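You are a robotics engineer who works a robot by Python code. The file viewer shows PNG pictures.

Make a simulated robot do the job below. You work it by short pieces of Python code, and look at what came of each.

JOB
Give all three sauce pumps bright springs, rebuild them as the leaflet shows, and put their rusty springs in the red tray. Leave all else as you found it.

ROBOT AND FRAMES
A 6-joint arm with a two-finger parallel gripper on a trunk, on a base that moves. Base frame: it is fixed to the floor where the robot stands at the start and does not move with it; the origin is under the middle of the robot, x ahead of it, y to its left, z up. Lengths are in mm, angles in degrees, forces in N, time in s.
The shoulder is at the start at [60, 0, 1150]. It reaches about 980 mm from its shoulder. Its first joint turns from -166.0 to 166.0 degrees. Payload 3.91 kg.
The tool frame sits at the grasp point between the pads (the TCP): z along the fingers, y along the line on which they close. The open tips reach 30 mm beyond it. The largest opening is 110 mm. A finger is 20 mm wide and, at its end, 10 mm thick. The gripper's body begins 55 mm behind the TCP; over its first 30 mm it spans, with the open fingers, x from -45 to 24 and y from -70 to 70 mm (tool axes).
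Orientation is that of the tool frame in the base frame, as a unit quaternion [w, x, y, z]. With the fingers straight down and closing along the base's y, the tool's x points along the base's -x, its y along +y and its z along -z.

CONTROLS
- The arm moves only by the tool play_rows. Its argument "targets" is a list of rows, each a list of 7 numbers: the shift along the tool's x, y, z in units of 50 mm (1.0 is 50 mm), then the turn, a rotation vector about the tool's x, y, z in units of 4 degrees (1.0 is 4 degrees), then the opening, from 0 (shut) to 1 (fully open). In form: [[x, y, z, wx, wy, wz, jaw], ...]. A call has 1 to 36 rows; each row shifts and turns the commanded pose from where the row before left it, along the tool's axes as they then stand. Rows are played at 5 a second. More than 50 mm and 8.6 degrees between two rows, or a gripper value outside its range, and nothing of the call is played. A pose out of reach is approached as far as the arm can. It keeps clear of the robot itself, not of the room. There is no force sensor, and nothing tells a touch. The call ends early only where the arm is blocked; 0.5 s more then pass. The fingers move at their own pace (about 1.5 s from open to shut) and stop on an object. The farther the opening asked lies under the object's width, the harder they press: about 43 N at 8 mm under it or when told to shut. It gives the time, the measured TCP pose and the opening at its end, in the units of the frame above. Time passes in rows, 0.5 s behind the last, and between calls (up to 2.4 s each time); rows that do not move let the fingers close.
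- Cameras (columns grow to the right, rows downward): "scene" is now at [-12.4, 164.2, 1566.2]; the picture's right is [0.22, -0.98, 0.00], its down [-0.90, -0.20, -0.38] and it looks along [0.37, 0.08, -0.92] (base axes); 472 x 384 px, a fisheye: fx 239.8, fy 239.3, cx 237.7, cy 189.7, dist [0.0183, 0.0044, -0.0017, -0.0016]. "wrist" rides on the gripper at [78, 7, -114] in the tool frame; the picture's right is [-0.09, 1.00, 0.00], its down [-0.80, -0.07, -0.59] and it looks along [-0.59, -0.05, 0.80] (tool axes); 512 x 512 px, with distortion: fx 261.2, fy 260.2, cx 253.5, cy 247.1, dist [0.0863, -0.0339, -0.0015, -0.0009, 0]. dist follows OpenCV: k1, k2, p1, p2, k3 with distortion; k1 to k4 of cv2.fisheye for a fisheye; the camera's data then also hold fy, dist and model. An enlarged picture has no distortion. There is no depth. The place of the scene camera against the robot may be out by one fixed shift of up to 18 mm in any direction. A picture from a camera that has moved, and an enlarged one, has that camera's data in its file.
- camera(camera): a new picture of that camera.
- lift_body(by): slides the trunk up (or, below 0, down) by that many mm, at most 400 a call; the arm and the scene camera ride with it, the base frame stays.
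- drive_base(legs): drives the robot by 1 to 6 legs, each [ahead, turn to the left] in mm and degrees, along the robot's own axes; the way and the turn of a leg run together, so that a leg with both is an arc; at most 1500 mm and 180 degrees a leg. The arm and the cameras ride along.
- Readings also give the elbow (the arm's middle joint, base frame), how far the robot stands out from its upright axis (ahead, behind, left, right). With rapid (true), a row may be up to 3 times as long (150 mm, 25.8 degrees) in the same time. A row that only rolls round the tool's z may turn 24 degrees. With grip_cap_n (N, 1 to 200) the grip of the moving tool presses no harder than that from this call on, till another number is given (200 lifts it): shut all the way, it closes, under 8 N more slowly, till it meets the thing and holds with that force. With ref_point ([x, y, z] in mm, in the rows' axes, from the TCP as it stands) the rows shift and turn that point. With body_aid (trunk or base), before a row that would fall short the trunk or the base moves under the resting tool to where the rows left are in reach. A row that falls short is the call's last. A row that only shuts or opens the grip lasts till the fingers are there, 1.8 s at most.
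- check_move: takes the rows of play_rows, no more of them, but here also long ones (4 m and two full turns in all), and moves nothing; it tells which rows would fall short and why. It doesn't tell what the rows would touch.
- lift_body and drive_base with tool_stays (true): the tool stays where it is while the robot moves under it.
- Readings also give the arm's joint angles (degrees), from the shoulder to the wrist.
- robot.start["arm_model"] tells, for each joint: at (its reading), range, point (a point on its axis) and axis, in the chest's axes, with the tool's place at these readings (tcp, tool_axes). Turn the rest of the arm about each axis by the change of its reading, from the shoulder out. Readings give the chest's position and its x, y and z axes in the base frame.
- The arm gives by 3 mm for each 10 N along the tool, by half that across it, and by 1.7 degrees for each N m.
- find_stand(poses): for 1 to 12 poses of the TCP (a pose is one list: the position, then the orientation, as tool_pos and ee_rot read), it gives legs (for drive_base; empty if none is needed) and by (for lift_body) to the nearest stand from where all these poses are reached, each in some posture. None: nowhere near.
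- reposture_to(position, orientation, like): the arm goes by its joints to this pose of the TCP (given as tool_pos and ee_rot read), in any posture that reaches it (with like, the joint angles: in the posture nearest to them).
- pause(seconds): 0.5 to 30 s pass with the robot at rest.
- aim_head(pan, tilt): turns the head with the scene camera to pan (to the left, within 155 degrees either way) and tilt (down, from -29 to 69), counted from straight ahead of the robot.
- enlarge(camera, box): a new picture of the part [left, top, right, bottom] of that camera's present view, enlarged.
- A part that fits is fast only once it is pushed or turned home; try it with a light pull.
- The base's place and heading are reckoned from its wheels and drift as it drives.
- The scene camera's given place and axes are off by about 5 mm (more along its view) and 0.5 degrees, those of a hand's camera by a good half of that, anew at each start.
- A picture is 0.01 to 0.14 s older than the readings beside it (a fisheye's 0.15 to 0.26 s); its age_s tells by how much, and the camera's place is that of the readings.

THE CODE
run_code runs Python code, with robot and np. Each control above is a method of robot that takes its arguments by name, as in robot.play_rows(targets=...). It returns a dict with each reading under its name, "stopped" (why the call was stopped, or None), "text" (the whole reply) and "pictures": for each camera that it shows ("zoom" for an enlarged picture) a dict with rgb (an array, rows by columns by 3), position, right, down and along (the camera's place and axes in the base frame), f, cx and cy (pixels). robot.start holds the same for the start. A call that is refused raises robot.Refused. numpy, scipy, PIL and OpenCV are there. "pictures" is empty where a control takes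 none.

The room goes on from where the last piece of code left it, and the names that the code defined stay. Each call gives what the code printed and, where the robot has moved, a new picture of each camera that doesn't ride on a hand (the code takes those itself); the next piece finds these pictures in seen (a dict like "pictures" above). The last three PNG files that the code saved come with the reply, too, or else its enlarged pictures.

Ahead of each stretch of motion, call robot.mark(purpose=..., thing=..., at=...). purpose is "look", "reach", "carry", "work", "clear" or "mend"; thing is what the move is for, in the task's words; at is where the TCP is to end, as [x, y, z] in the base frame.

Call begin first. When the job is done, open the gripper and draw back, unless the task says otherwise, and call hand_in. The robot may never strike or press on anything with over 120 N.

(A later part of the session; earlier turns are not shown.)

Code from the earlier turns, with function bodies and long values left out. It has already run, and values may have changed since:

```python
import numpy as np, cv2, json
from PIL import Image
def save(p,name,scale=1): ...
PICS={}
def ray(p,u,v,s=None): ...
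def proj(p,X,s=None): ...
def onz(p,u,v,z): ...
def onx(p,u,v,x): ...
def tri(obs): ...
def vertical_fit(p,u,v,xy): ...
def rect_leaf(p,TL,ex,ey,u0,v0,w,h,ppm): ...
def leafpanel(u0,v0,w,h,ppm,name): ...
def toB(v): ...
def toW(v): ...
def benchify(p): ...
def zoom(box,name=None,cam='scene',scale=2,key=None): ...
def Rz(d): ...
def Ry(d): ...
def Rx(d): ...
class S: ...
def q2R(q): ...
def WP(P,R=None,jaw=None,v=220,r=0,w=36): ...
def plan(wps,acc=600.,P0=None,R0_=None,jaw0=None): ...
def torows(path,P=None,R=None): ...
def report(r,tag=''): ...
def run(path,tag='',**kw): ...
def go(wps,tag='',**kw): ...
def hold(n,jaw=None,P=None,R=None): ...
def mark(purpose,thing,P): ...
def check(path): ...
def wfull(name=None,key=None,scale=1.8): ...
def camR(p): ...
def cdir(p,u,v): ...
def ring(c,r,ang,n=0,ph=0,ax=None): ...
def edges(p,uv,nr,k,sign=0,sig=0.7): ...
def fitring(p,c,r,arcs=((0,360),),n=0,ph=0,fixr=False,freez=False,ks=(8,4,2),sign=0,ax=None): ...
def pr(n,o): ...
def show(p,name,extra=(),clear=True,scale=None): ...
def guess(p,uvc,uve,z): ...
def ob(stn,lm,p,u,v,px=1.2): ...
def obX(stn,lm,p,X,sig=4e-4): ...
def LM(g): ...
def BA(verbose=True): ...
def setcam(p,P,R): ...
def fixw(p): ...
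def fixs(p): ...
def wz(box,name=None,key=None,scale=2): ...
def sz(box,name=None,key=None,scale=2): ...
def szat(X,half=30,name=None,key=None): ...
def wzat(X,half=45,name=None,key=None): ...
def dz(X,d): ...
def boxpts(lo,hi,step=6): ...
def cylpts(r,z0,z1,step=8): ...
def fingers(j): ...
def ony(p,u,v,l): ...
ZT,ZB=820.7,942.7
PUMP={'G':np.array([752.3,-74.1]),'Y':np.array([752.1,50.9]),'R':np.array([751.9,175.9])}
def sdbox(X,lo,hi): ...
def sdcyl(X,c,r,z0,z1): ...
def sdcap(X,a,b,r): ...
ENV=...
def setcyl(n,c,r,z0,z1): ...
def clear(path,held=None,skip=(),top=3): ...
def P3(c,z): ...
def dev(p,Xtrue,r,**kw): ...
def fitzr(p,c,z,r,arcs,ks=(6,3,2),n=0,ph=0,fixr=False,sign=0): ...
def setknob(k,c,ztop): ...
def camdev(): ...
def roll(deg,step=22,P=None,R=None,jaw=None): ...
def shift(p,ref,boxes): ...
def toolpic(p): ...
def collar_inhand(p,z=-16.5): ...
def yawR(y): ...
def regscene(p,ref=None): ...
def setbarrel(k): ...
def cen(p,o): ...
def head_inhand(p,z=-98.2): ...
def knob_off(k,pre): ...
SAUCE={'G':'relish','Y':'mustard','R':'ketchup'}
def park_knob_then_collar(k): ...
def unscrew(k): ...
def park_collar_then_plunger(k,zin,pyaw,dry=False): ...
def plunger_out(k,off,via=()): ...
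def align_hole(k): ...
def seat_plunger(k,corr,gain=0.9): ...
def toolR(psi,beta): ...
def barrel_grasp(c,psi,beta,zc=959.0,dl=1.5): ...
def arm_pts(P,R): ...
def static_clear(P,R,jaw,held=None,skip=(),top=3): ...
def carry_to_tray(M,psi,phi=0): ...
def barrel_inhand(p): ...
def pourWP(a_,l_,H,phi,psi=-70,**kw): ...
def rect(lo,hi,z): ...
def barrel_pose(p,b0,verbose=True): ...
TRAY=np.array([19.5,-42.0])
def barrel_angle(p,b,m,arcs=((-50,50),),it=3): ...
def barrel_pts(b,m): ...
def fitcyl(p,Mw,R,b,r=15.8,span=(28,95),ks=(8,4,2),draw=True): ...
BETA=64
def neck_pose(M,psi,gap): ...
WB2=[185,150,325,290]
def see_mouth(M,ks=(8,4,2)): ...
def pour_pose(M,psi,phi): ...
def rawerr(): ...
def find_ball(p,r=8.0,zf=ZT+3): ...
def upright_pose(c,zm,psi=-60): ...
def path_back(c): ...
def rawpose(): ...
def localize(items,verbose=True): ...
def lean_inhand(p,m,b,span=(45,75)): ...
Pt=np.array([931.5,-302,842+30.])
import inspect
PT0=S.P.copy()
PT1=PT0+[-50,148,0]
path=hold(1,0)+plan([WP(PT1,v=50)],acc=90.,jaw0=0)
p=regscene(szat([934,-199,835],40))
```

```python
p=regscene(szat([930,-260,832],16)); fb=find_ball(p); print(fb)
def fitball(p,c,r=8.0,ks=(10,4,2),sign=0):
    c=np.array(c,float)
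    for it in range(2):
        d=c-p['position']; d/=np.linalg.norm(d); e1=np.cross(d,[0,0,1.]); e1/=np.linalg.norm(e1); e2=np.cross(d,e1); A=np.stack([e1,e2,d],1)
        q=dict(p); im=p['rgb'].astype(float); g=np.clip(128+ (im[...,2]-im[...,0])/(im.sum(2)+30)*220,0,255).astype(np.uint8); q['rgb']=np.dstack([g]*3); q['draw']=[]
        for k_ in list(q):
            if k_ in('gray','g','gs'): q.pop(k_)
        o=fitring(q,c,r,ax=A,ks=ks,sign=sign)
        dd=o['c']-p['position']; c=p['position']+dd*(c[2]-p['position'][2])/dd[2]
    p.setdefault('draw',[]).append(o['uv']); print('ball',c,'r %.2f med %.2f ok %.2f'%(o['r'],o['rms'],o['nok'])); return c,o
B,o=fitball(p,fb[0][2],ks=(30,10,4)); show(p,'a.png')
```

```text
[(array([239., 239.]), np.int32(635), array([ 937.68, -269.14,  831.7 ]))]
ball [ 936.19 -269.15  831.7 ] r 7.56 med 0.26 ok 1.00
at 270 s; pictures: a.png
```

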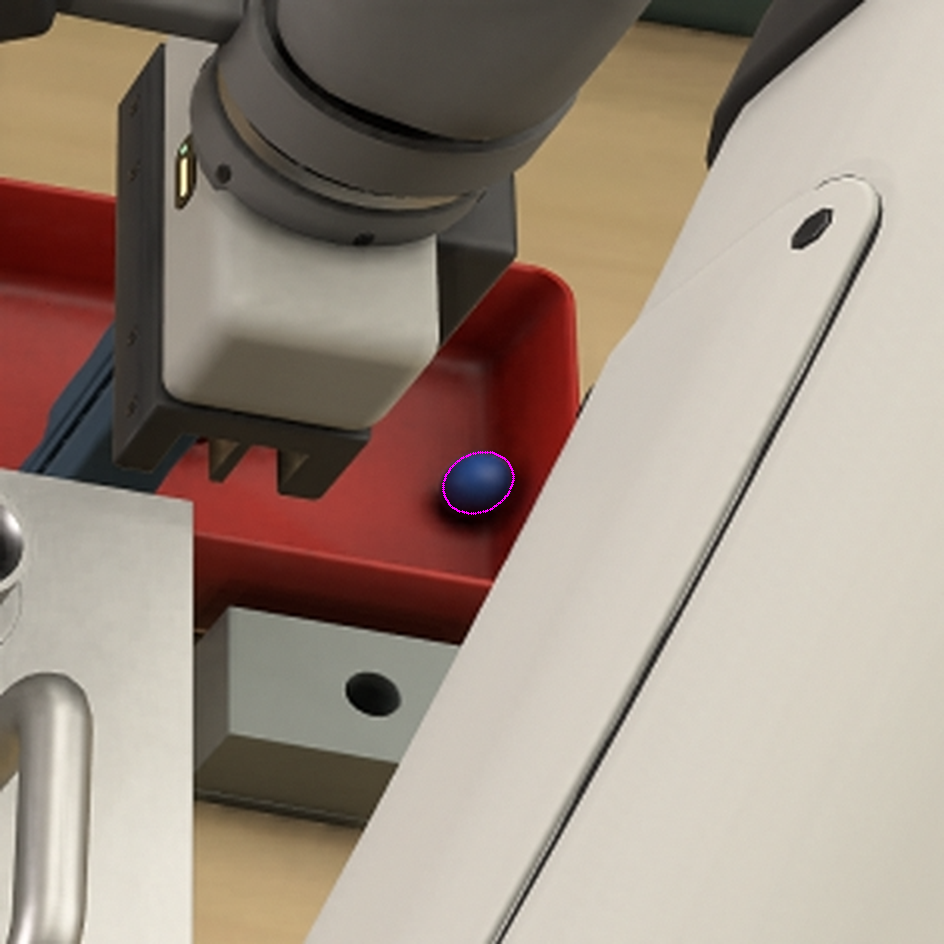

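```python
Pa=np.array([933.5,-263,893.])
mark('reach','blue ball',[933.5,-263,856])
path=hold(1,36)+plan([WP(S.P+[0,0,34],r=18,v=120),WP(Pa+[0,0,12],r=14),WP(Pa,v=70)],jaw0=36)
clear(path); check(path)
run(path,'above ball')
print(rawerr())
p=wzat([933.5,-268,832],60); fb=find_ball(p); print(fb)
B,o=fitball(p,fb[0][2],ks=(20,8,3)); show(p,'a.png',extra=[rect((883,-275),(985,-124),857),rect((883,-275),(985,-124),823.7)])
wfull('b.png');
```

```text
rows 8 clear: [(('fing', 'tray'), np.float64(6.0), 7), (('body', 'box'), np.float64(15.9), 0), (('fing', 'table'), np.float64(21.3), 0)]
8 every row is in reach
above ball t=272.9 cmd=[ 933.5 -263.   893. ] err=[-0.02 -0.75 -1.3 ] rot=[0.06 0.25 0.03] grip=35.9 J=[23.0, 71.3, 0.0, 47.7, 0.1, 61.4, 67.1] chestz=1149.5 stopped=None
(array([ 0.16, -2.91,  0.4 ]), array([0.24, 0.29, 0.05]))
[(array([272., 253.]), np.int32(5885), array([ 936.22, -268.69,  831.7 ])), (array([453., 377.]), np.int32(18079), array([ 967.23, -295.8 ,  831.7 ])), (array([ 48., 381.]), np.int32(15588), array([ 893.68, -290.41,  831.7 ]))]
ball [ 936.28 -269.    831.7 ] r 7.74 med 0.43 ok 1.00
at 273 s; pictures: scene, a.png, b.png
```

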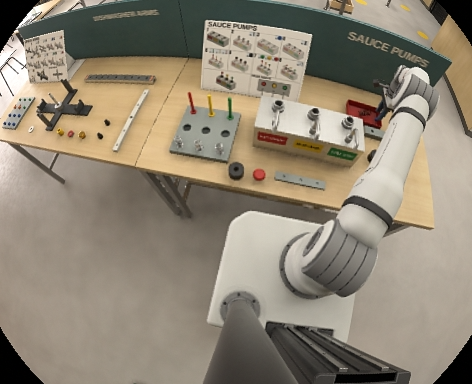

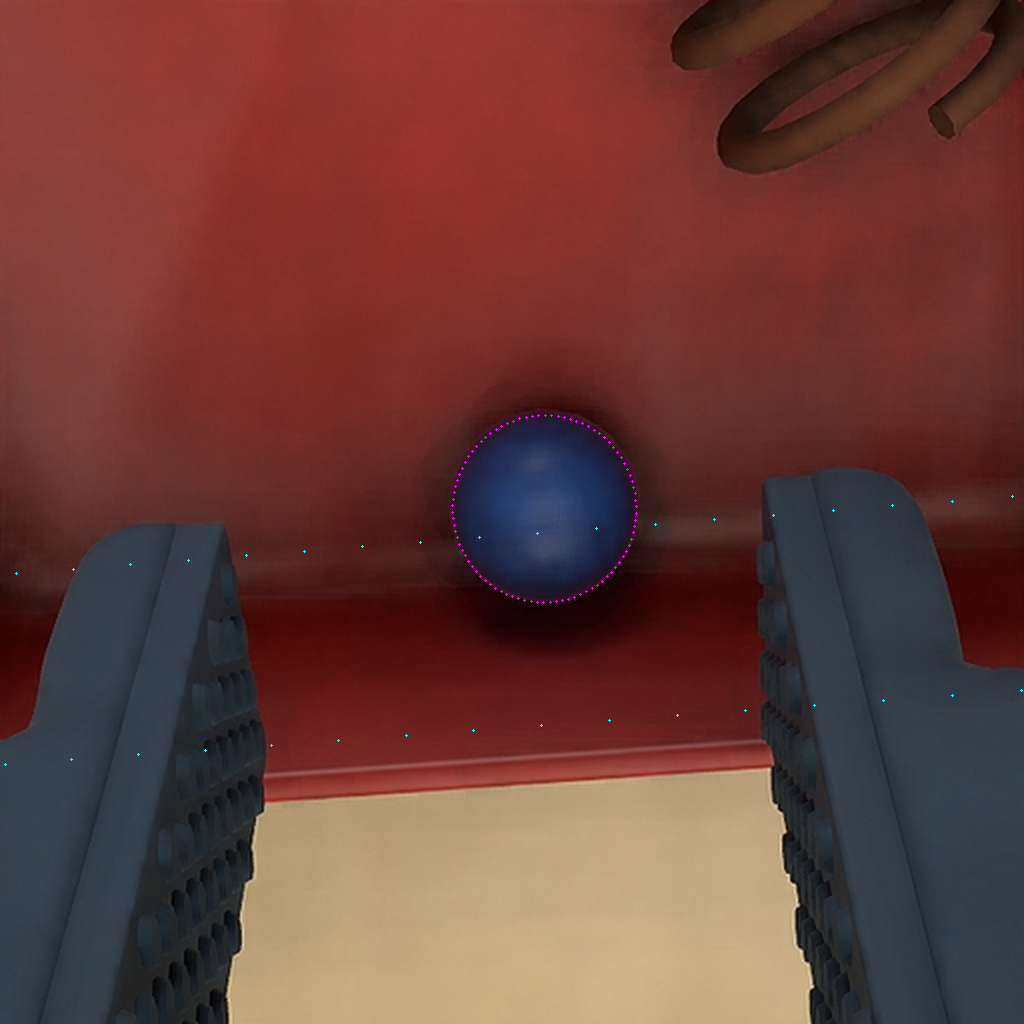

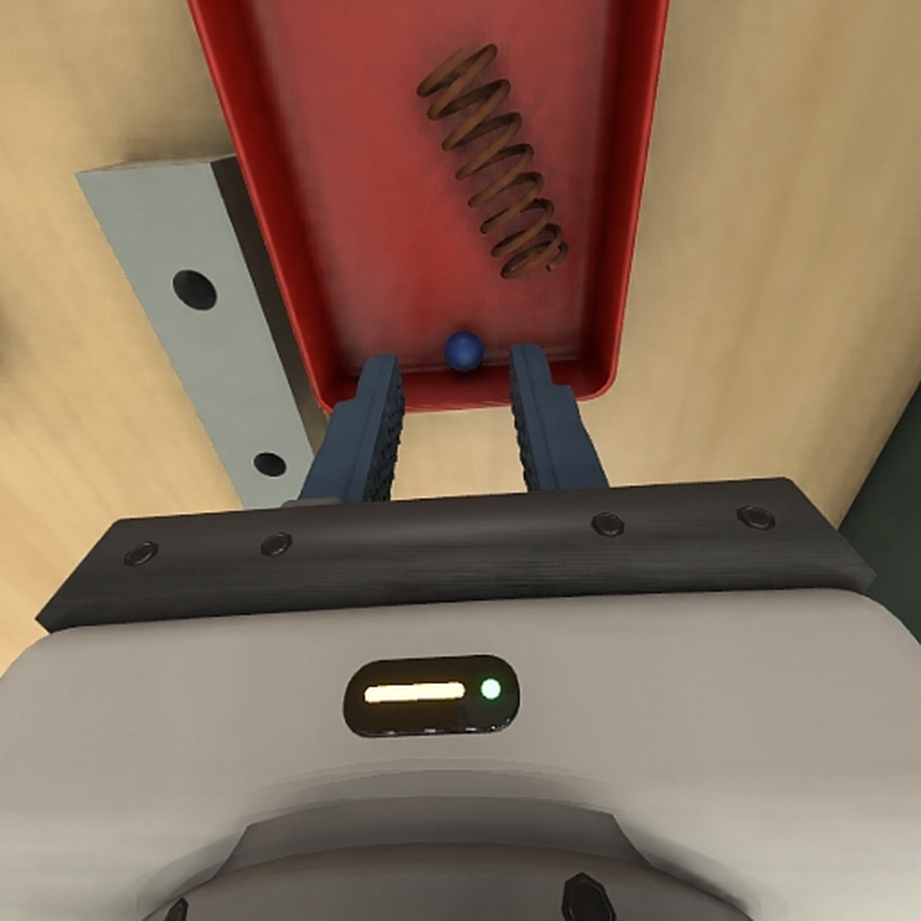

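```python
pf=wfull()
print('wall rim', [onz(p,u*2/2*p['scale']/2*1,v*p['scale']/2,857) for u,v in ((300,772),(700,746))], 'spring end', onz(p,745*p['scale']/2,172*p['scale']/2,828))
TRAY[:]=(-49,145.5)
Pg=np.array([936.3,-265.0,855.8])
path=plan([WP([936.0,-264.7,884],r=4,v=60,jaw=26),WP(Pg,v=55)],acc=300)
clear(path)
mark('reach','blue ball',Pg)
run(path+hold(1,9,P=Pg),'grip ball')
p=wz([195,160,315,280]); show(p,'a.png'); print(rawerr())
```

```text
wall rim [array([ 916.24, -277.65,  857.  ]), array([ 947.43, -277.91,  857.  ])] spring end [ 954.09 -243.44  828.  ]
rows 4 clear: [(('fing', 'tray'), np.float64(1.5), 3), (('fing', 'table'), np.float64(5.1), 3), (('fing', 'block'), np.float64(41.5), 3)]
grip ball t=275.5 cmd=[ 936.3 -265.   855.8] err=[-1.27  0.39 -1.3 ] rot=[-0.01  0.16  0.03] grip=14.4 J=[22.9, 75.6, 0.0, 44.8, 0.0, 60.0, 67.2] chestz=1149.6 stopped=None
(array([-0.98, -1.76, -0.6 ]), array([0.22, 0.35, 0.01]))
at 276 s; pictures: scene, a.png
```

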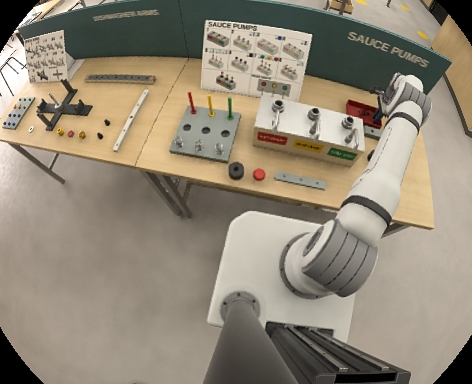

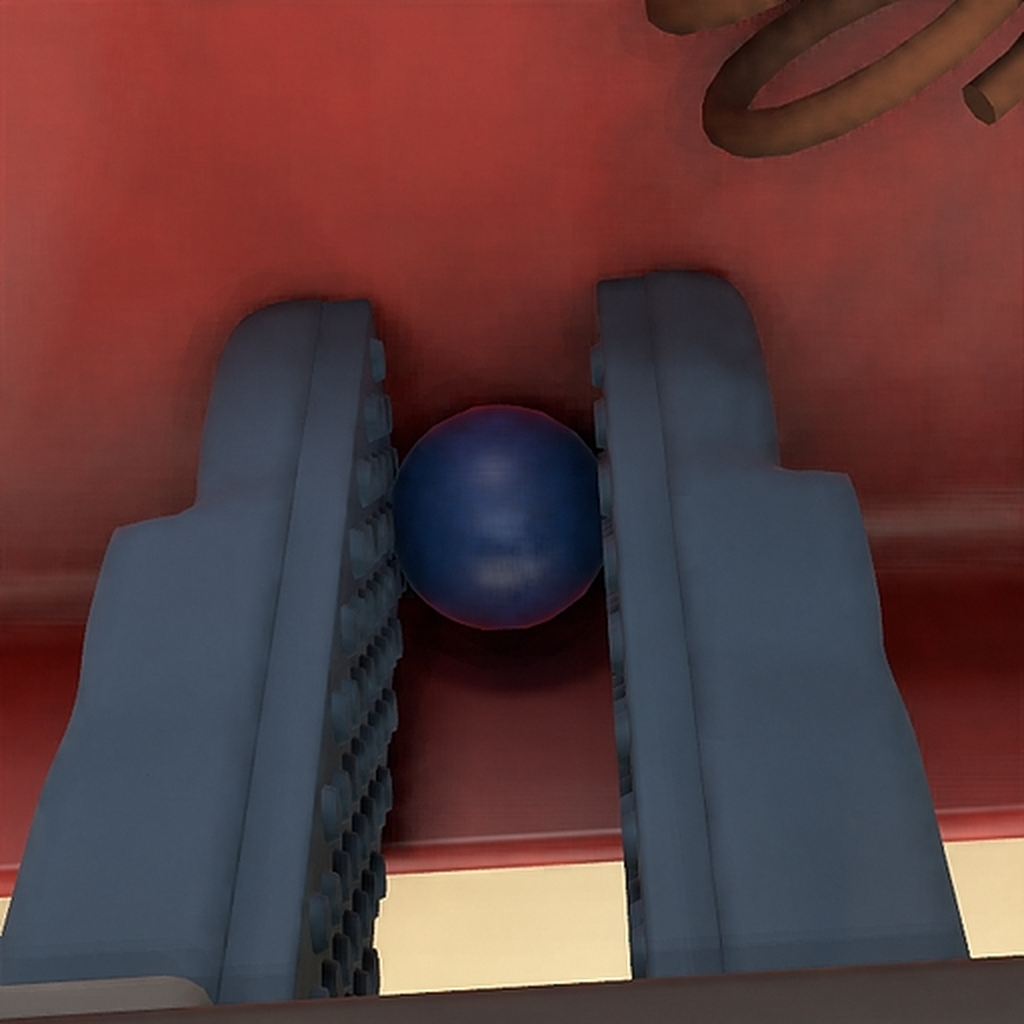

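```python
def ball_inhand(guess=(-4,0,24)):
    p=wz([215,180,295,260]); q=dict(p); q['draw']=[]; q['position']=S.cp; q['right'],q['down'],q['along']=S.cr.T
    im=p['rgb'].astype(float); c=np.array(guess,float); d=c-S.cp; d/=np.linalg.norm(d); e1=np.cross(d,[0,1.,0]); e1/=np.linalg.norm(e1); A=np.stack([e1,np.cross(d,e1),d],1)
    o=fitring(q,c,7.9,ax=A,arcs=((-55,55),(125,235)),ks=(24,8,3)); pr('ball in hand',o); return q,o['c']
q,bt=ball_inhand(); show(q,'b.png')
bt=np.array([-4.0,0,24.0]) if np.linalg.norm(bt-[-4,0,24])>4 else bt*[1,0,1]
def ball_path(k,bt,gap=3.0):
    Rd=toolR(-60,31); low=(Rd@np.array([-10,0,30.]))[2]; Pd=P3(PUMP[k],0)-Rd@bt; Pd[2]=972.7+gap-low
    P1=S.P+[0,5,52]
    mid=np.array([(P1[0]+Pd[0])/2+15,min(-120,Pd[1]-70) ,1035])
    return plan([WP(S.P+[0,1.5,12],r=6,v=80),WP(P1,r=30,v=160),WP(mid,toolR(-72,18),r=70,w=34),WP(Pd+[0,0,26],Rd,r=16,w=34),WP(Pd,v=70)]),Pd
path,Pd=ball_path('R',bt)
clear(path,top=5); check(path); print(Pd)
for P,R,j in path: print(P,static_clear(P,R,j,top=1))
```

```text
ball in hand [-4.79 -0.05 23.53] r=7.95 ph=0.0 med=0.21 ok=1.00
rows 17 clear: [(('fing', 'barrelR'), np.float64(3.0), 16), (('fing', 'tray'), np.float64(3.3), 0), (('fing', 'table'), np.float64(12.2), 0), (('fing', 'barrelY'), np.float64(32.8), 11), (('fing', 'box'), np.float64(33.0), 16)]
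17 every row is in reach
[ 755.91  168.96 1006.57]
[ 936.3  -263.33  869.99] ([(4.2, 'fing', 'tray')], 738, 66)
[ 935.88 -260.24  896.86] ([(9.8, 'fing', 'tray')], 735, 67)
[ 927.08 -242.83  923.4 ] ([(36.0, 'fing', 'tray')], 723, 68)
[ 911.41 -213.65  949.91] ([(61.9, 'fing', 'tray')], 705, 68)
[ 895.74 -184.48  976.41] ([(84.3, 'fing', 'box')], 688, 70)
[ 880.1  -154.99 1002.13] ([(68.7, 'fing', 'box')], 674, 72)
[ 864.76 -122.78 1021.  ] ([(68.0, 'fing', 'box')], 658, 73)
[ 849.77  -87.32 1031.72] ([(66.9, 'fing', 'box')], 642, 73)
[ 835.13  -48.66 1034.4 ] ([(63.2, 'fing', 'box')], 624, 72)
[ 820.62   -8.81 1034.06] ([(60.1, 'fing', 'box')], 607, 71)
[ 806.11   31.05 1033.73] ([(40.7, 'fing', 'barrelY')], 592, 70)
[ 791.6    70.91 1033.39] ([(32.8, 'fing', 'barrelY')], 579, 69)
[ 777.09  110.77 1033.06] ([(49.4, 'fing', 'barrelR')], 568, 68)
[ 763.15  149.05 1032.73] ([(29.9, 'fing', 'barrelR')], 559, 67)
[ 757.03  165.89 1027.79] ([(24.2, 'fing', 'barrelR')], 556, 66)
[ 755.91  168.95 1017.52] ([(14.0, 'fing', 'barrelR')], 555, 65)
[ 755.91  168.96 1006.57] ([(3.0, 'fing', 'barrelR')], 554, 64)
at 276 s; pictures: scene, b.png
```

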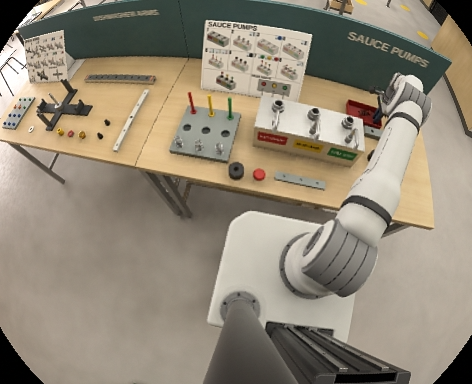

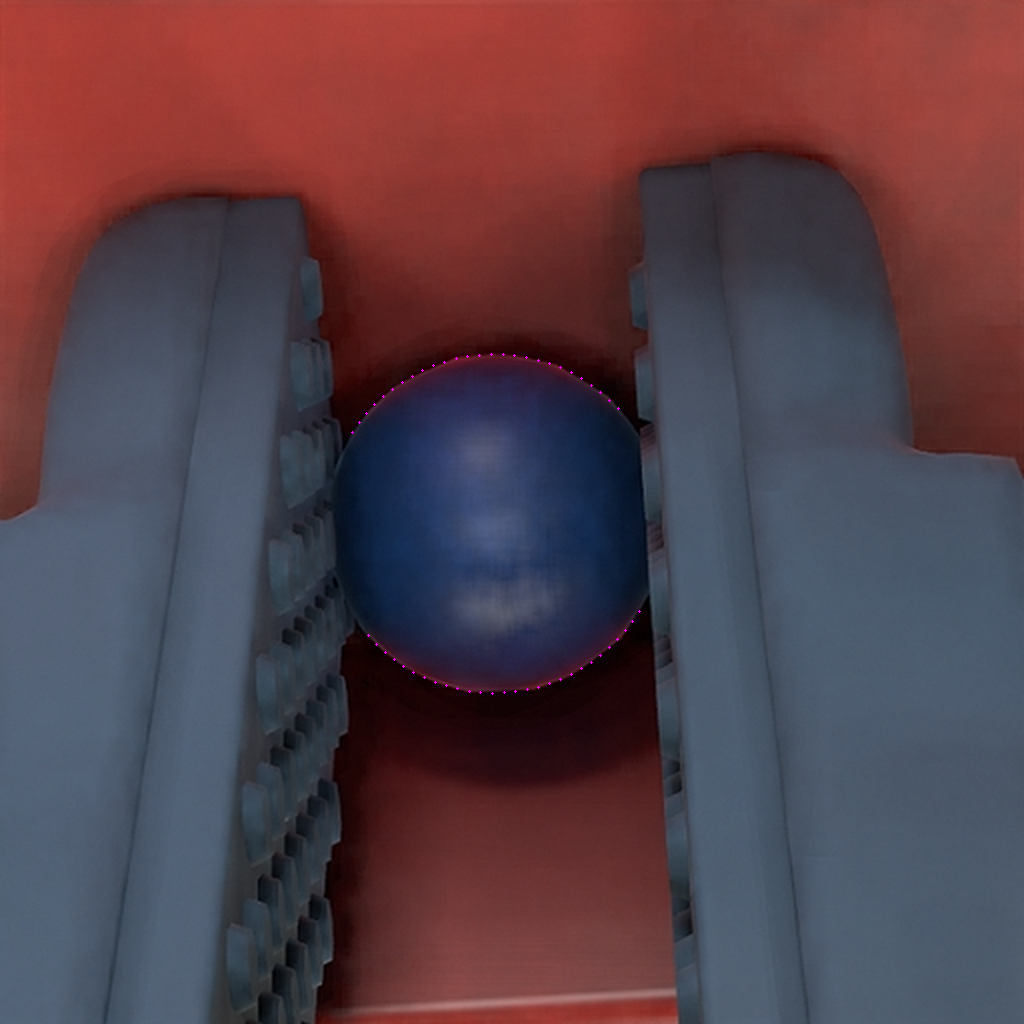

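```python
mark('carry','blue ball of the ketchup pump',Pd)
run(path,'ball over R')
print(rawerr())
p=wz([205,170,305,270]); show(p,'a.png',extra=[ring(P3(PUMP['R'],972.7),13.8,np.arange(0,360,6.)),ring(P3(PUMP['R'],957.5),20.5,np.arange(0,360,6.))])
```

```text
ball over R t=279.4 cmd=[ 755.91  168.96 1006.57] err=[-0.48 -0.11 -1.97] rot=[ 0.29  0.27 -0.04] grip=14.4 J=[-5.7, 39.2, 0.0, 100.0, 33.5, 59.5, 43.9] chestz=1149.5 stopped=None
(array([-0.  , -2.45, -0.05]), array([ 0.3 ,  0.25, -0.14]))
at 279 s; pictures: scene, a.png
```

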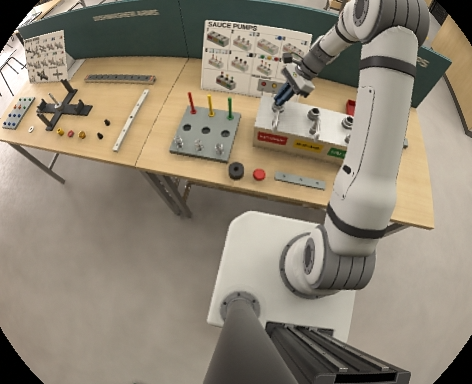

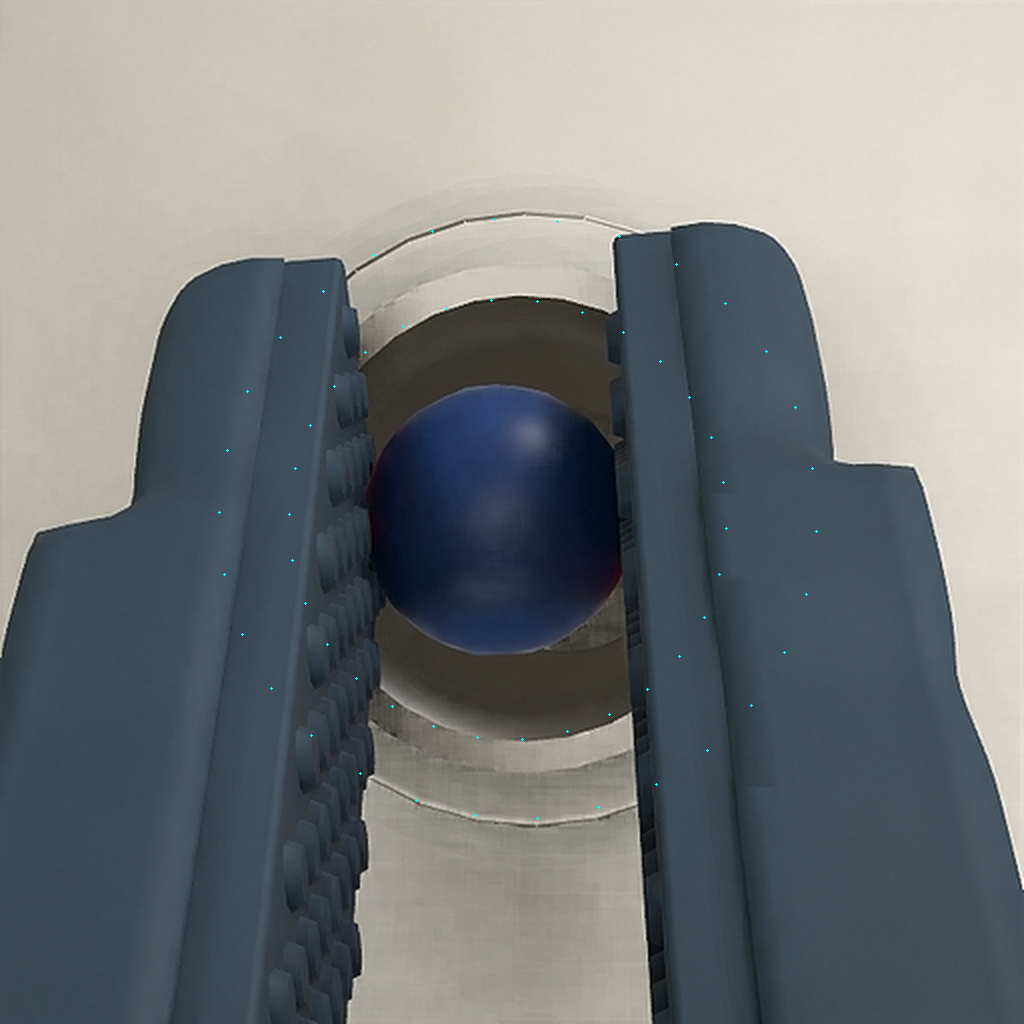

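```python
mark('clear','blue ball of the ketchup pump',S.P)
run(hold(1,48),'drop ball R')
p=wz([205,170,305,270]); show(p,'a.png'); PICS['ballR']=p
```

```text
drop ball R t=280.1 cmd=[ 755.91  168.96 1006.57] err=[-0.29 -0.08 -2.17] rot=[ 0.29  0.27 -0.04] grip=48.1 J=[-5.7, 39.3, 0.0, 99.9, 33.5, 59.5, 43.9] chestz=1149.5 stopped=None
at 280 s; pictures: scene, a.png
```

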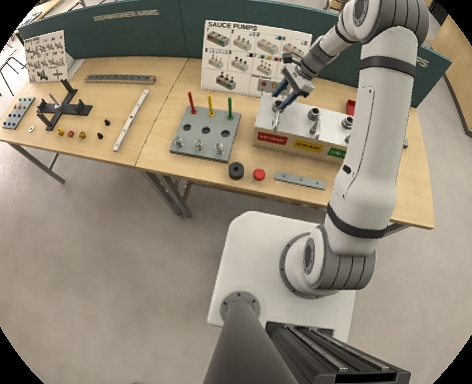

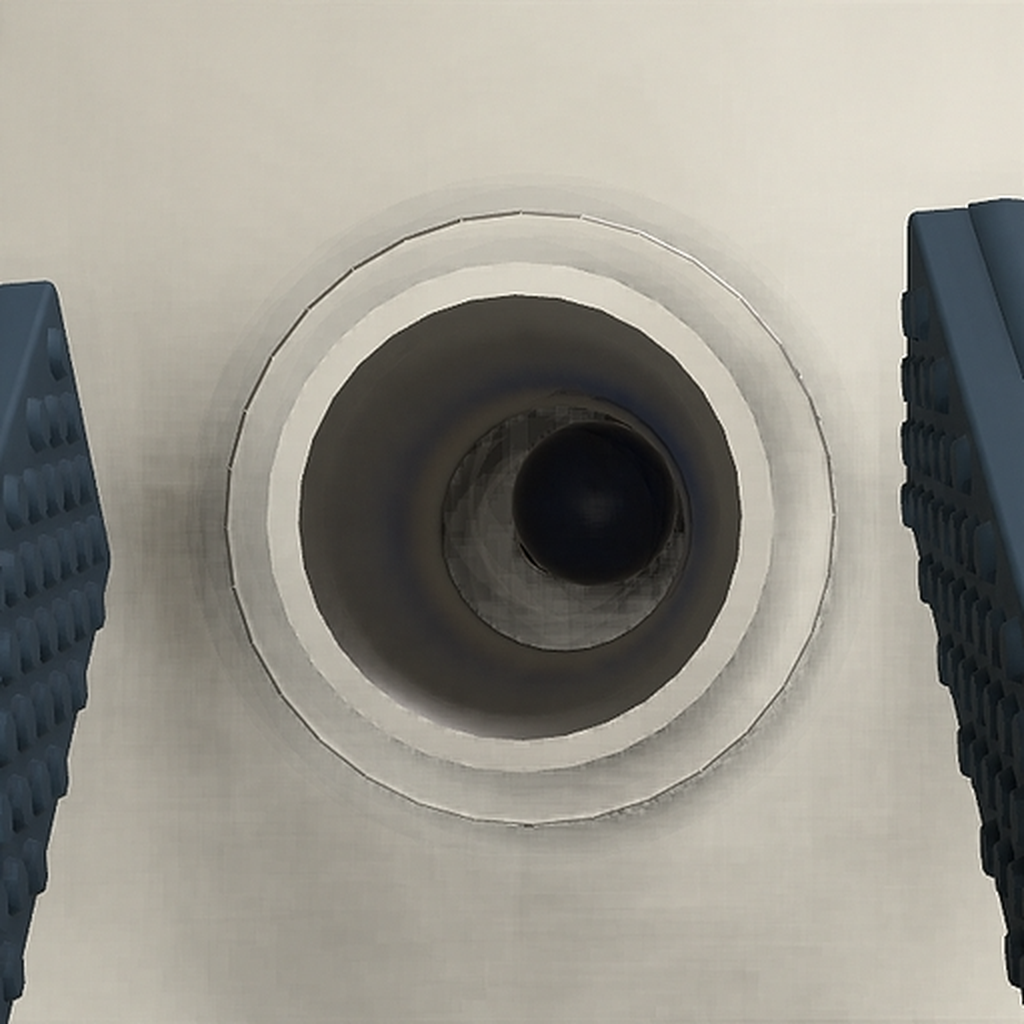

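```python
p=wz([238,198,282,242]); im=p['rgb'].astype(float); im=(255*(im/255)**0.55).astype(np.uint8); Image.fromarray(im).resize((1024,1024),Image.LANCZOS).save('a.png')
S.psi=-60; M=P3(PUMP['Y'],972.7)
Pn,Rn=neck_pose(M,-60,4)
path=plan([WP(S.P+[1,-8,10],toolR(-60,33),r=8,v=120),WP(Pn+[0,14,44],toolR(-60,60),r=22,w=34),WP(Pn+[0,0,14],Rn,r=6,v=120),WP(Pn,v=60)])
clear(path,top=5); check(path); print(Pn)
```

```text
rows 8 clear: [(('fing', 'barrelY'), np.float64(6.3), 7), (('fing', 'barrelR'), np.float64(10.6), 0), (('body', 'barrelG'), np.float64(16.4), 7), (('fing', 'box'), np.float64(18.8), 7), (('body', 'box'), np.float64(23.2), 7)]
8 every row is in reach
[759.14  38.71 983.64]
at 281 s; pictures: scene, a.png
```

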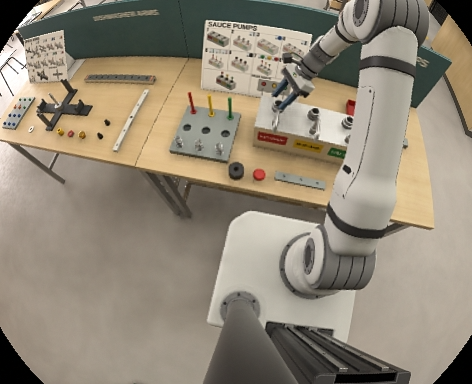

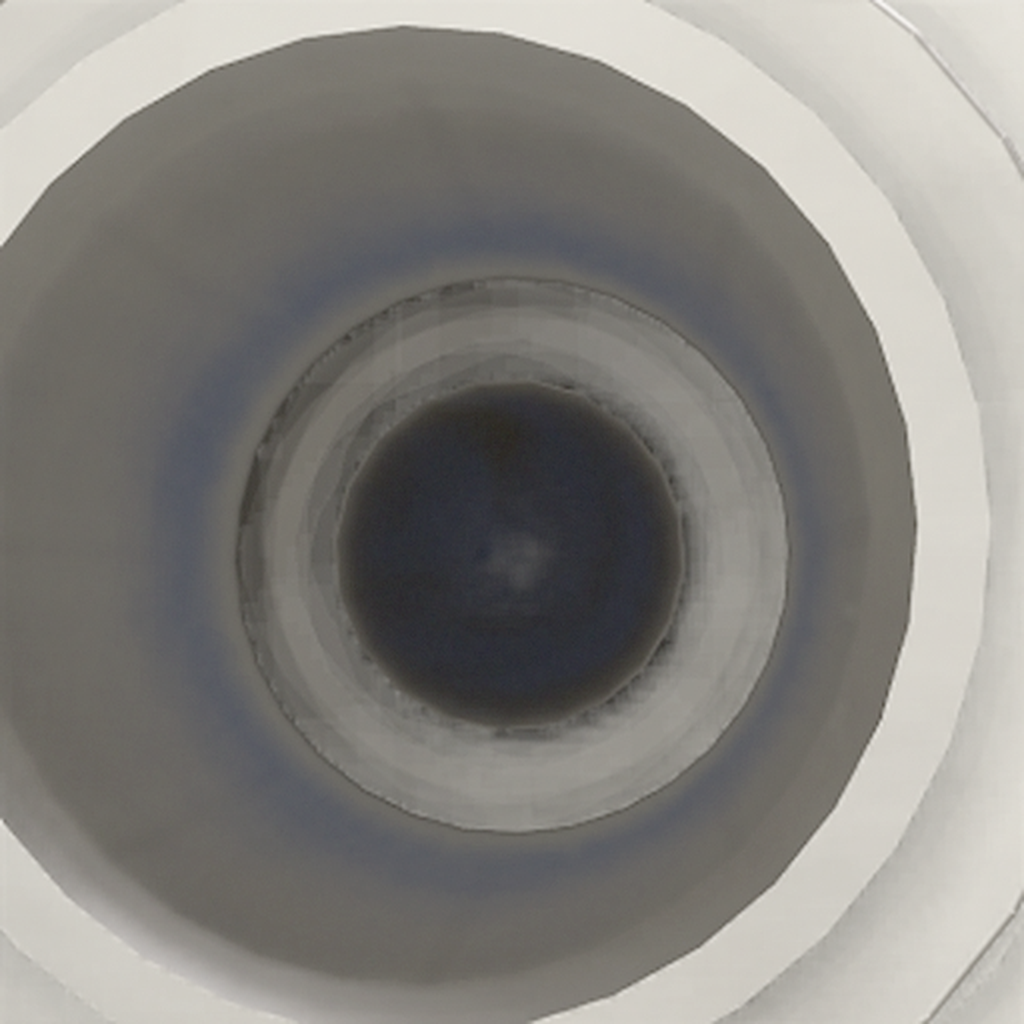

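```python
mark('reach','barrel of the mustard pump',Pn)
run(path,'to Y neck')
print(rawerr())
M2=see_mouth(M)
print(S.b,S.m)
```

```text
to Y neck t=282.9 cmd=[759.14  38.71 983.64] err=[-0.23  1.04 -1.44] rot=[ 0.13  0.09 -0.12] grip=48.1 J=[13.5, 56.0, 0.0, 86.4, 41.1, 91.8, 26.5] chestz=1149.5 stopped=None
(array([ 1.46, -0.11,  0.78]), array([ 0.25,  0.16, -0.21]))
mouth [752.03  50.26 972.93] r=13.80 ph=0.0 med=0.16 ok=0.98
flange [752.13  50.12 957.73] r=20.50 ph=0.0 med=0.22 ok=1.00
in tool [-3.68 -0.38 16.88] corner above flange 3.77
62.25 [-0.4   0.01 16.  ]
at 283 s; pictures: scene, a.png
```

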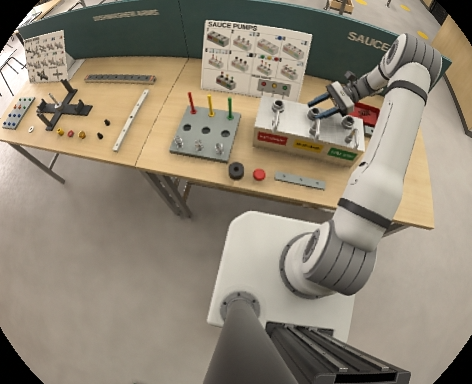

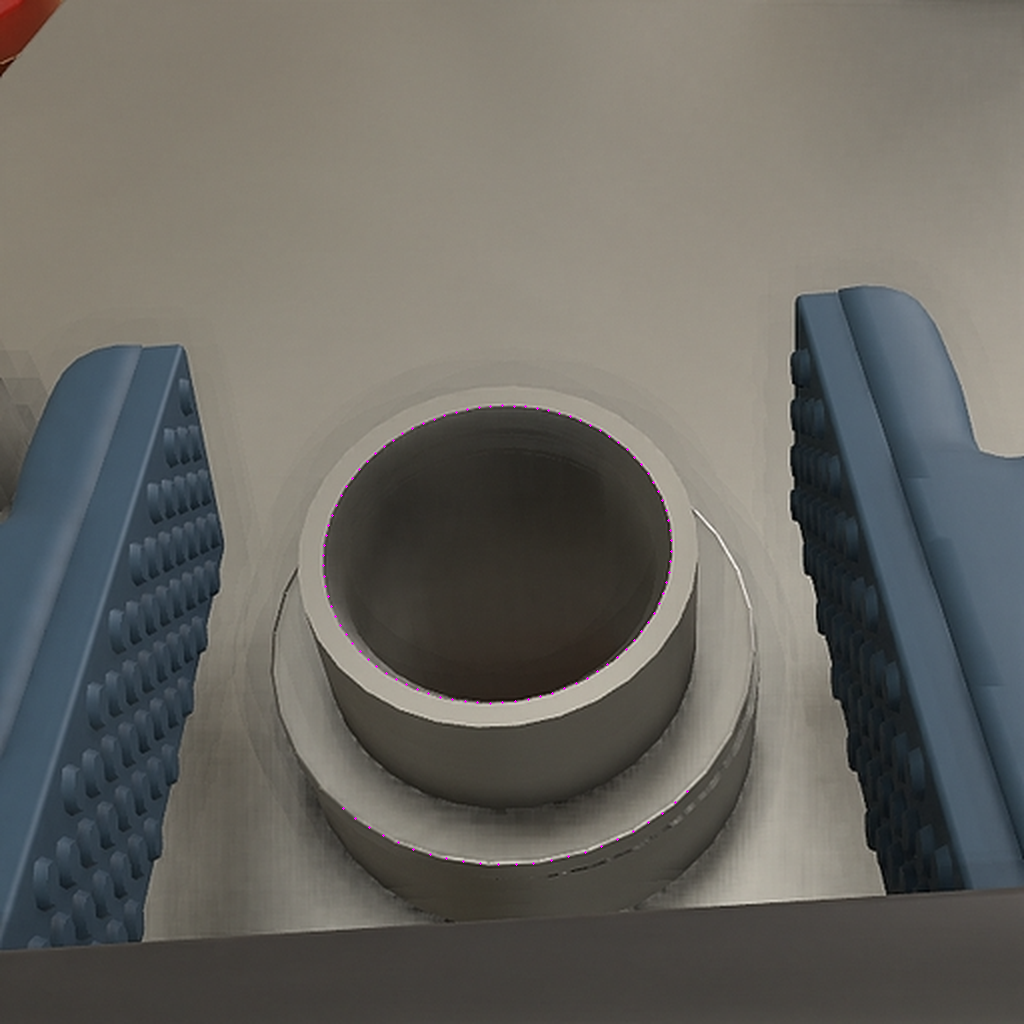

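```python
for e in S.log[-32:-6]: print(e[0],e[1],e[3]-e[1],e[5])
# spring 1 in the tray, from the picture taken above the ball
print([onz(pf,u,v,835) for u,v in ((458,68),(535,255))],pf['scale'])
```

```text
atBarrel [762.05 158.33 982.41] [-0.3   1.52 -0.21] 49.5
gripBarrel [763.05 157.53 982.11] [-0.41 -0.68  0.29] 31.4
ease [763.05 157.53 992.11] [ 0.46  0.78 -0.51] 31.4
out [ 763.05  157.53 1114.11] [ 0.85 -0.98  0.49] 31.4
level [ 981.62 -345.72  907.5 ] [3.19 1.45 0.4 ] 31.1
liftout [ 973.62 -331.72 1022.5 ] [1.55 0.68 0.3 ] 30.6
upright [ 896.74 -129.94  974.3 ] [-0.45 -0.54  0.8 ] 30.6
stand [ 896.96 -130.5   957.76] [ 0.04 -0.58  1.44] 30.6
release [ 896.96 -130.5   957.76] [0.02 0.13 1.64] 51.8
overTray [ 985.92 -312.09  916.49] [ 0.91 -0.86  1.51] 29.6
pinch [ 985.92 -312.89  868.49] [2.   0.12 3.11] 1.9
slide [ 966.62 -270.09  868.49] [ 0.39 -1.8   3.01] 1.9
release [ 966.62 -270.09  868.49] [ 0.03 -0.84  1.71] 30.0
atBarrel [ 894.44 -138.81  947.24] [ 0.81 -3.39 -0.64] 48.0
narrow [ 894.24 -136.19  947.58] [ 0.91 -0.96 -0.78] 33.9
gripBarrel [ 894.44 -136.19  944.08] [-0.32 -2.75  1.62] 31.5
level [ 973.08 -324.77 1000.29] [ 2.77 -0.49  3.91] 31.3
tip22 [ 989.76 -366.37  877.73] [2.25 0.77 0.87] 31.3
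tip33 [ 991.19 -366.78  870.18] [ 2.51 -0.47  2.32] 31.3
drawback [ 995.65 -380.04  910.29] [ 2.12 -0.43  2.01] 31.3
overSeat [ 758.91  163.76 1090.58] [ 2.14  1.03 -3.08] 31.3
enter [ 758.68  164.42 1071.49] [ 0.13  1.63 -1.69] 31.3
home [758.98 163.87 979.87] [0.68 1.31 0.63] 31.3
home [758.98 163.87 977.67] [0.71 1.11 2.63] 31.3
release [758.98 163.87 977.67] [-0.14  1.38  0.83] 50.4
to tray wall [ 931.5 -302.   872. ] [ 1.23  1.56 -1.5 ] 30.6
[array([ 939.33, -183.19,  835.  ]), array([ 961.6, -233.9,  835. ])] 1.8
at 283 s; pictures: none, as the robot has not moved
```

```python
def grip_neck(M2,k):
    P1,R1=neck_pose(M2,S.psi,1.5); P2=P1-[0,0,3.5]
    mark('reach','barrel of the %s pump'%SAUCE[k],P2)
    run([(P1,R1,33.5)]*2+[(P1-[0,0,2],R1,33.5),(P2,R1,33.5),(P2,R1,33.5),(P2,R1,0)],'gripBarrel')
    M3=see_mouth(M2+[0,0,-1.5],ks=(12,6,2)); S.m=S.R.T@(M3-S.P); S.b=BETA; return M3
M3=grip_neck(M2,'Y'); BARH=barrel_pts(S.b,S.m); print(rawerr())
```

```text
gripBarrel t=284.5 cmd=[759.07  38.06 977.87] err=[0.25 1.65 1.93] rot=[ 0.7   0.24 -0.34] grip=31.7 J=[13.6, 56.6, 0.0, 86.1, 41.3, 92.0, 26.2] chestz=1149.6 stopped=None
mouth [752.19  49.95 970.46] r=13.80 ph=0.0 med=0.21 ok=0.98
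flange [752.34  49.75 955.26] r=20.50 ph=0.0 med=0.23 ok=1.00
in tool [-0.64 -0.02 15.59] corner above flange 0.47
(array([ 1.41, -0.6 ,  2.96]), array([ 0.56,  0.3 , -0.21]))
at 285 s; pictures: scene, a.png
```

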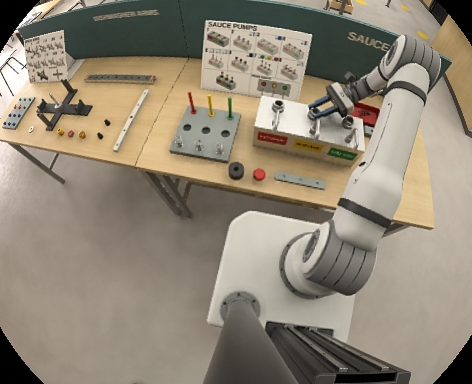

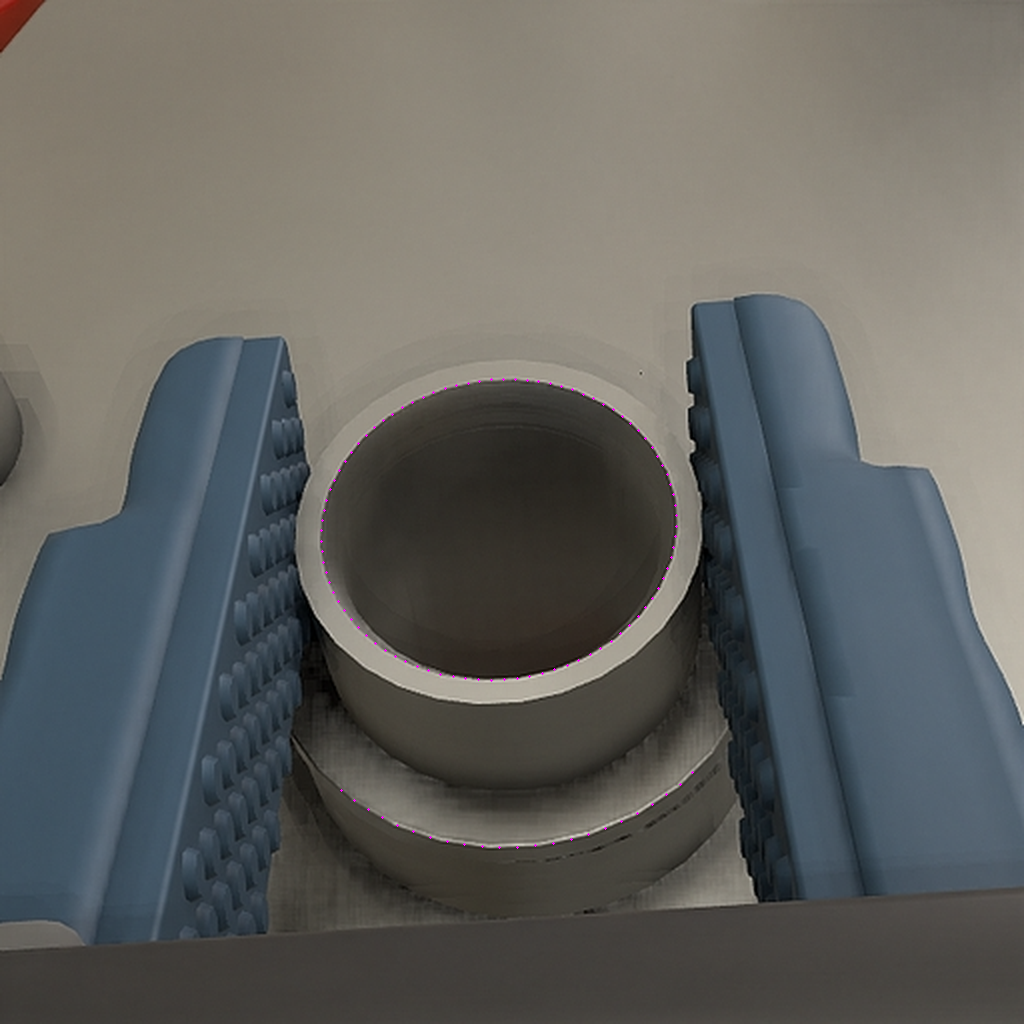

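```python
def sdseg(X,A,B,r):
    A=np.array(A,float);B=np.array(B,float); t=np.clip((X-A)@(B-A)/((B-A)@(B-A)),0,1); return np.linalg.norm(X-A-t[:,None]*(B-A),axis=1)-r
ENV['old1']=lambda X: sdseg(X,[941,-188,835],[960,-230,835],11.5)
ENV.pop('barrelY'); setcyl('bossY',PUMP['Y'],16.85,ZB,954)
PSI=-88; LA=917.
def out_path(k):
    P=S.P.copy(); c=PUMP[k]
    return [WP(P+[0,0,12],v=45),WP(P+[0,0,128],v=120),WP(P+[0,0,146],v=120,r=12),WP([835,c[1]*.45-112,1112],toolR(-72,30),r=70,w=32),pourWP(LA,-198,160,0,psi=PSI,w=32)]
path=plan(out_path('Y'))
clear(path[6:],held=(BARH,31.5),top=5,skip=(('held','box'),('held','bossY')))
for P,R,j in path[5:]: print(P,static_clear(P,R,31.5,held=BARH,top=2))
check(path)
pw=[pourWP(LA,-212.5,68,0,psi=PSI,r=15,v=120),pourWP(LA,-232.5,47,22,psi=PSI,v=60,w=16,r=3),pourWP(LA,-234.5,42,33,psi=PSI,w=16),pourWP(LA+.5,-249,53,33,psi=PSI),pourWP(LA+.5,-247,80,24,psi=PSI)]
for w in pw: print(w['P'],static_clear(w['P'],w['R'],31.5,held=BARH,top=4))
```

```text
rows 17 clear: [(('held', 'barrelG'), np.float64(33.9), 3), (('fing', 'spoutY'), np.float64(37.4), 0), (('held', 'spoutY'), np.float64(42.9), 0), (('body', 'spoutG'), np.float64(61.4), 0), (('body', 'barrelG'), np.float64(64.1), 0)]
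[ 759.07   38.06 1094.37] ([(13.0, 'held', 'bossY'), (24.3, 'held', 'box')], 610, 104)
[ 759.35   37.59 1117.03] ([(35.6, 'held', 'bossY'), (46.9, 'held', 'box')], 612, 105)
[ 767.89   23.29 1122.49] ([(39.3, 'held', 'bossY'), (50.6, 'held', 'box')], 619, 104)
[ 781.08    1.2  1120.43] ([(47.1, 'held', 'box'), (47.7, 'held', 'barrelG')], 627, 101)
[ 794.27  -20.89 1118.37] ([(33.9, 'held', 'barrelG'), (45.0, 'held', 'box')], 636, 98)
[ 807.46  -42.98 1116.3 ] ([(39.2, 'held', 'barrelG'), (45.2, 'held', 'box')], 643, 95)
[ 820.17  -63.84 1113.07] ([(49.7, 'held', 'box'), (60.8, 'held', 'barrelG')], 650, 92)
[ 831.8   -81.96 1107.24] ([(55.9, 'held', 'box'), (83.4, 'held', 'barrelG')], 654, 88)
[ 842.36  -97.34 1098.8 ] ([(65.8, 'held', 'box'), (100.6, 'held', 'barrelG')], 656, 84)
[ 851.83 -109.98 1087.76] ([(80.0, 'held', 'box'), (107.2, 'fing', 'barrelG')], 657, 80)
[ 860.65 -120.94 1075.12] ([(90.0, 'held', 'box'), (104.3, 'fing', 'barrelG')], 656, 75)
[ 869.45 -131.87 1062.46] ([(96.8, 'held', 'box'), (99.5, 'fing', 'box')], 656, 71)
[ 878.26 -142.8  1049.8 ] ([(91.9, 'fing', 'box'), (96.2, 'held', 'box')], 656, 68)
[ 887.07 -153.73 1037.13] ([(87.5, 'fing', 'box'), (97.9, 'held', 'box')], 657, 64)
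[ 895.87 -164.66 1024.47] ([(88.3, 'fing', 'box'), (103.5, 'held', 'box')], 658, 62)
[ 904.68 -175.6  1011.81] ([(94.0, 'fing', 'box'), (108.4, 'held', 'tray')], 661, 60)
[ 913.08 -186.02  999.73] ([(102.9, 'fing', 'box'), (107.3, 'held', 'tray')], 664, 59)
[ 916.76 -190.6   994.44] ([(103.1, 'held', 'tray'), (104.2, 'body', 'box')], 667, 58)
23 every row is in reach
[ 916.76 -205.1   902.44] ([(14.1, 'fing', 'tray'), (15.7, 'held', 'tray'), (25.2, 'fing', 'old1'), (34.1, 'held', 'old1')], 672, 52)
[ 916.6  -220.49  877.66] ([(7.0, 'fing', 'tray'), (9.4, 'held', 'tray'), (11.8, 'fing', 'old1'), (24.8, 'fing', 'block')], 672, 57)
[ 916.54 -220.81  870.19] ([(3.8, 'fing', 'tray'), (9.7, 'held', 'tray'), (11.3, 'fing', 'old1'), (19.7, 'cam', 'table')], 678, 64)
[ 917.04 -235.31  881.19] ([(7.6, 'fing', 'tray'), (7.7, 'held', 'tray'), (20.2, 'cam', 'tray'), (24.5, 'fing', 'old1')], 677, 63)
[ 917.09 -234.65  910.24] ([(26.3, 'fing', 'tray'), (29.1, 'held', 'tray'), (43.5, 'fing', 'old1'), (45.0, 'fing', 'block')], 669, 58)
at 285 s; pictures: scene
```

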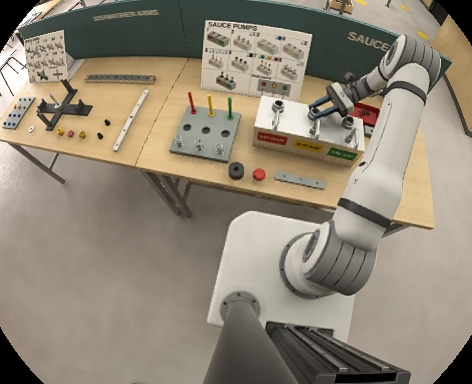

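```python
LA=919.
path=plan(out_path('Y')); mark('carry','barrel of the mustard pump',path[-1][0])
run(path,'level')
print(rawerr())
p=wz(WB2); q,b,m=barrel_angle(p,S.b,S.m); show(q,'a.png'); print(b,m)
ps=regscene(szat([925,-230,950],45)); x,n,ax=fitcyl(ps,S.P+S.R@m,S.R,b); show(ps,'b.png')
```

```text
level t=289.6 cmd=[ 918.76 -190.6   994.44] err=[-1.29  0.64 -1.04] rot=[0.94 0.26 0.  ] grip=31.7 J=[10.7, 53.4, 0.0, 71.5, -31.0, 53.8, 95.8] chestz=1149.5 stopped=None
(array([ 1.52, -0.53,  0.91]), array([ 0.85,  0.13, -0.06]))
beta 64.0 mouth [-0.23 -0.   14.72] med 0.25 0.41 flange-mouth [ -0.3   -0.12 -15.2 ]
beta 62.3 mouth [-0.88 -0.06 15.74] med 0.27 0.33 flange-mouth [  1.52   0.1  -15.2 ]
beta 67.5 mouth [ 1.21  0.12 12.24] med 0.98 0.32 flange-mouth [  0.09   0.07 -15.2 ]
67.27461605597847 [ 1.21  0.12 12.24]
outline: shift 2.37 beta 74.20 r 18.47 med 0.44 ok 0.20 n [-0.66 -0.16 -0.74]
at 290 s; pictures: scene, a.png, b.png
```

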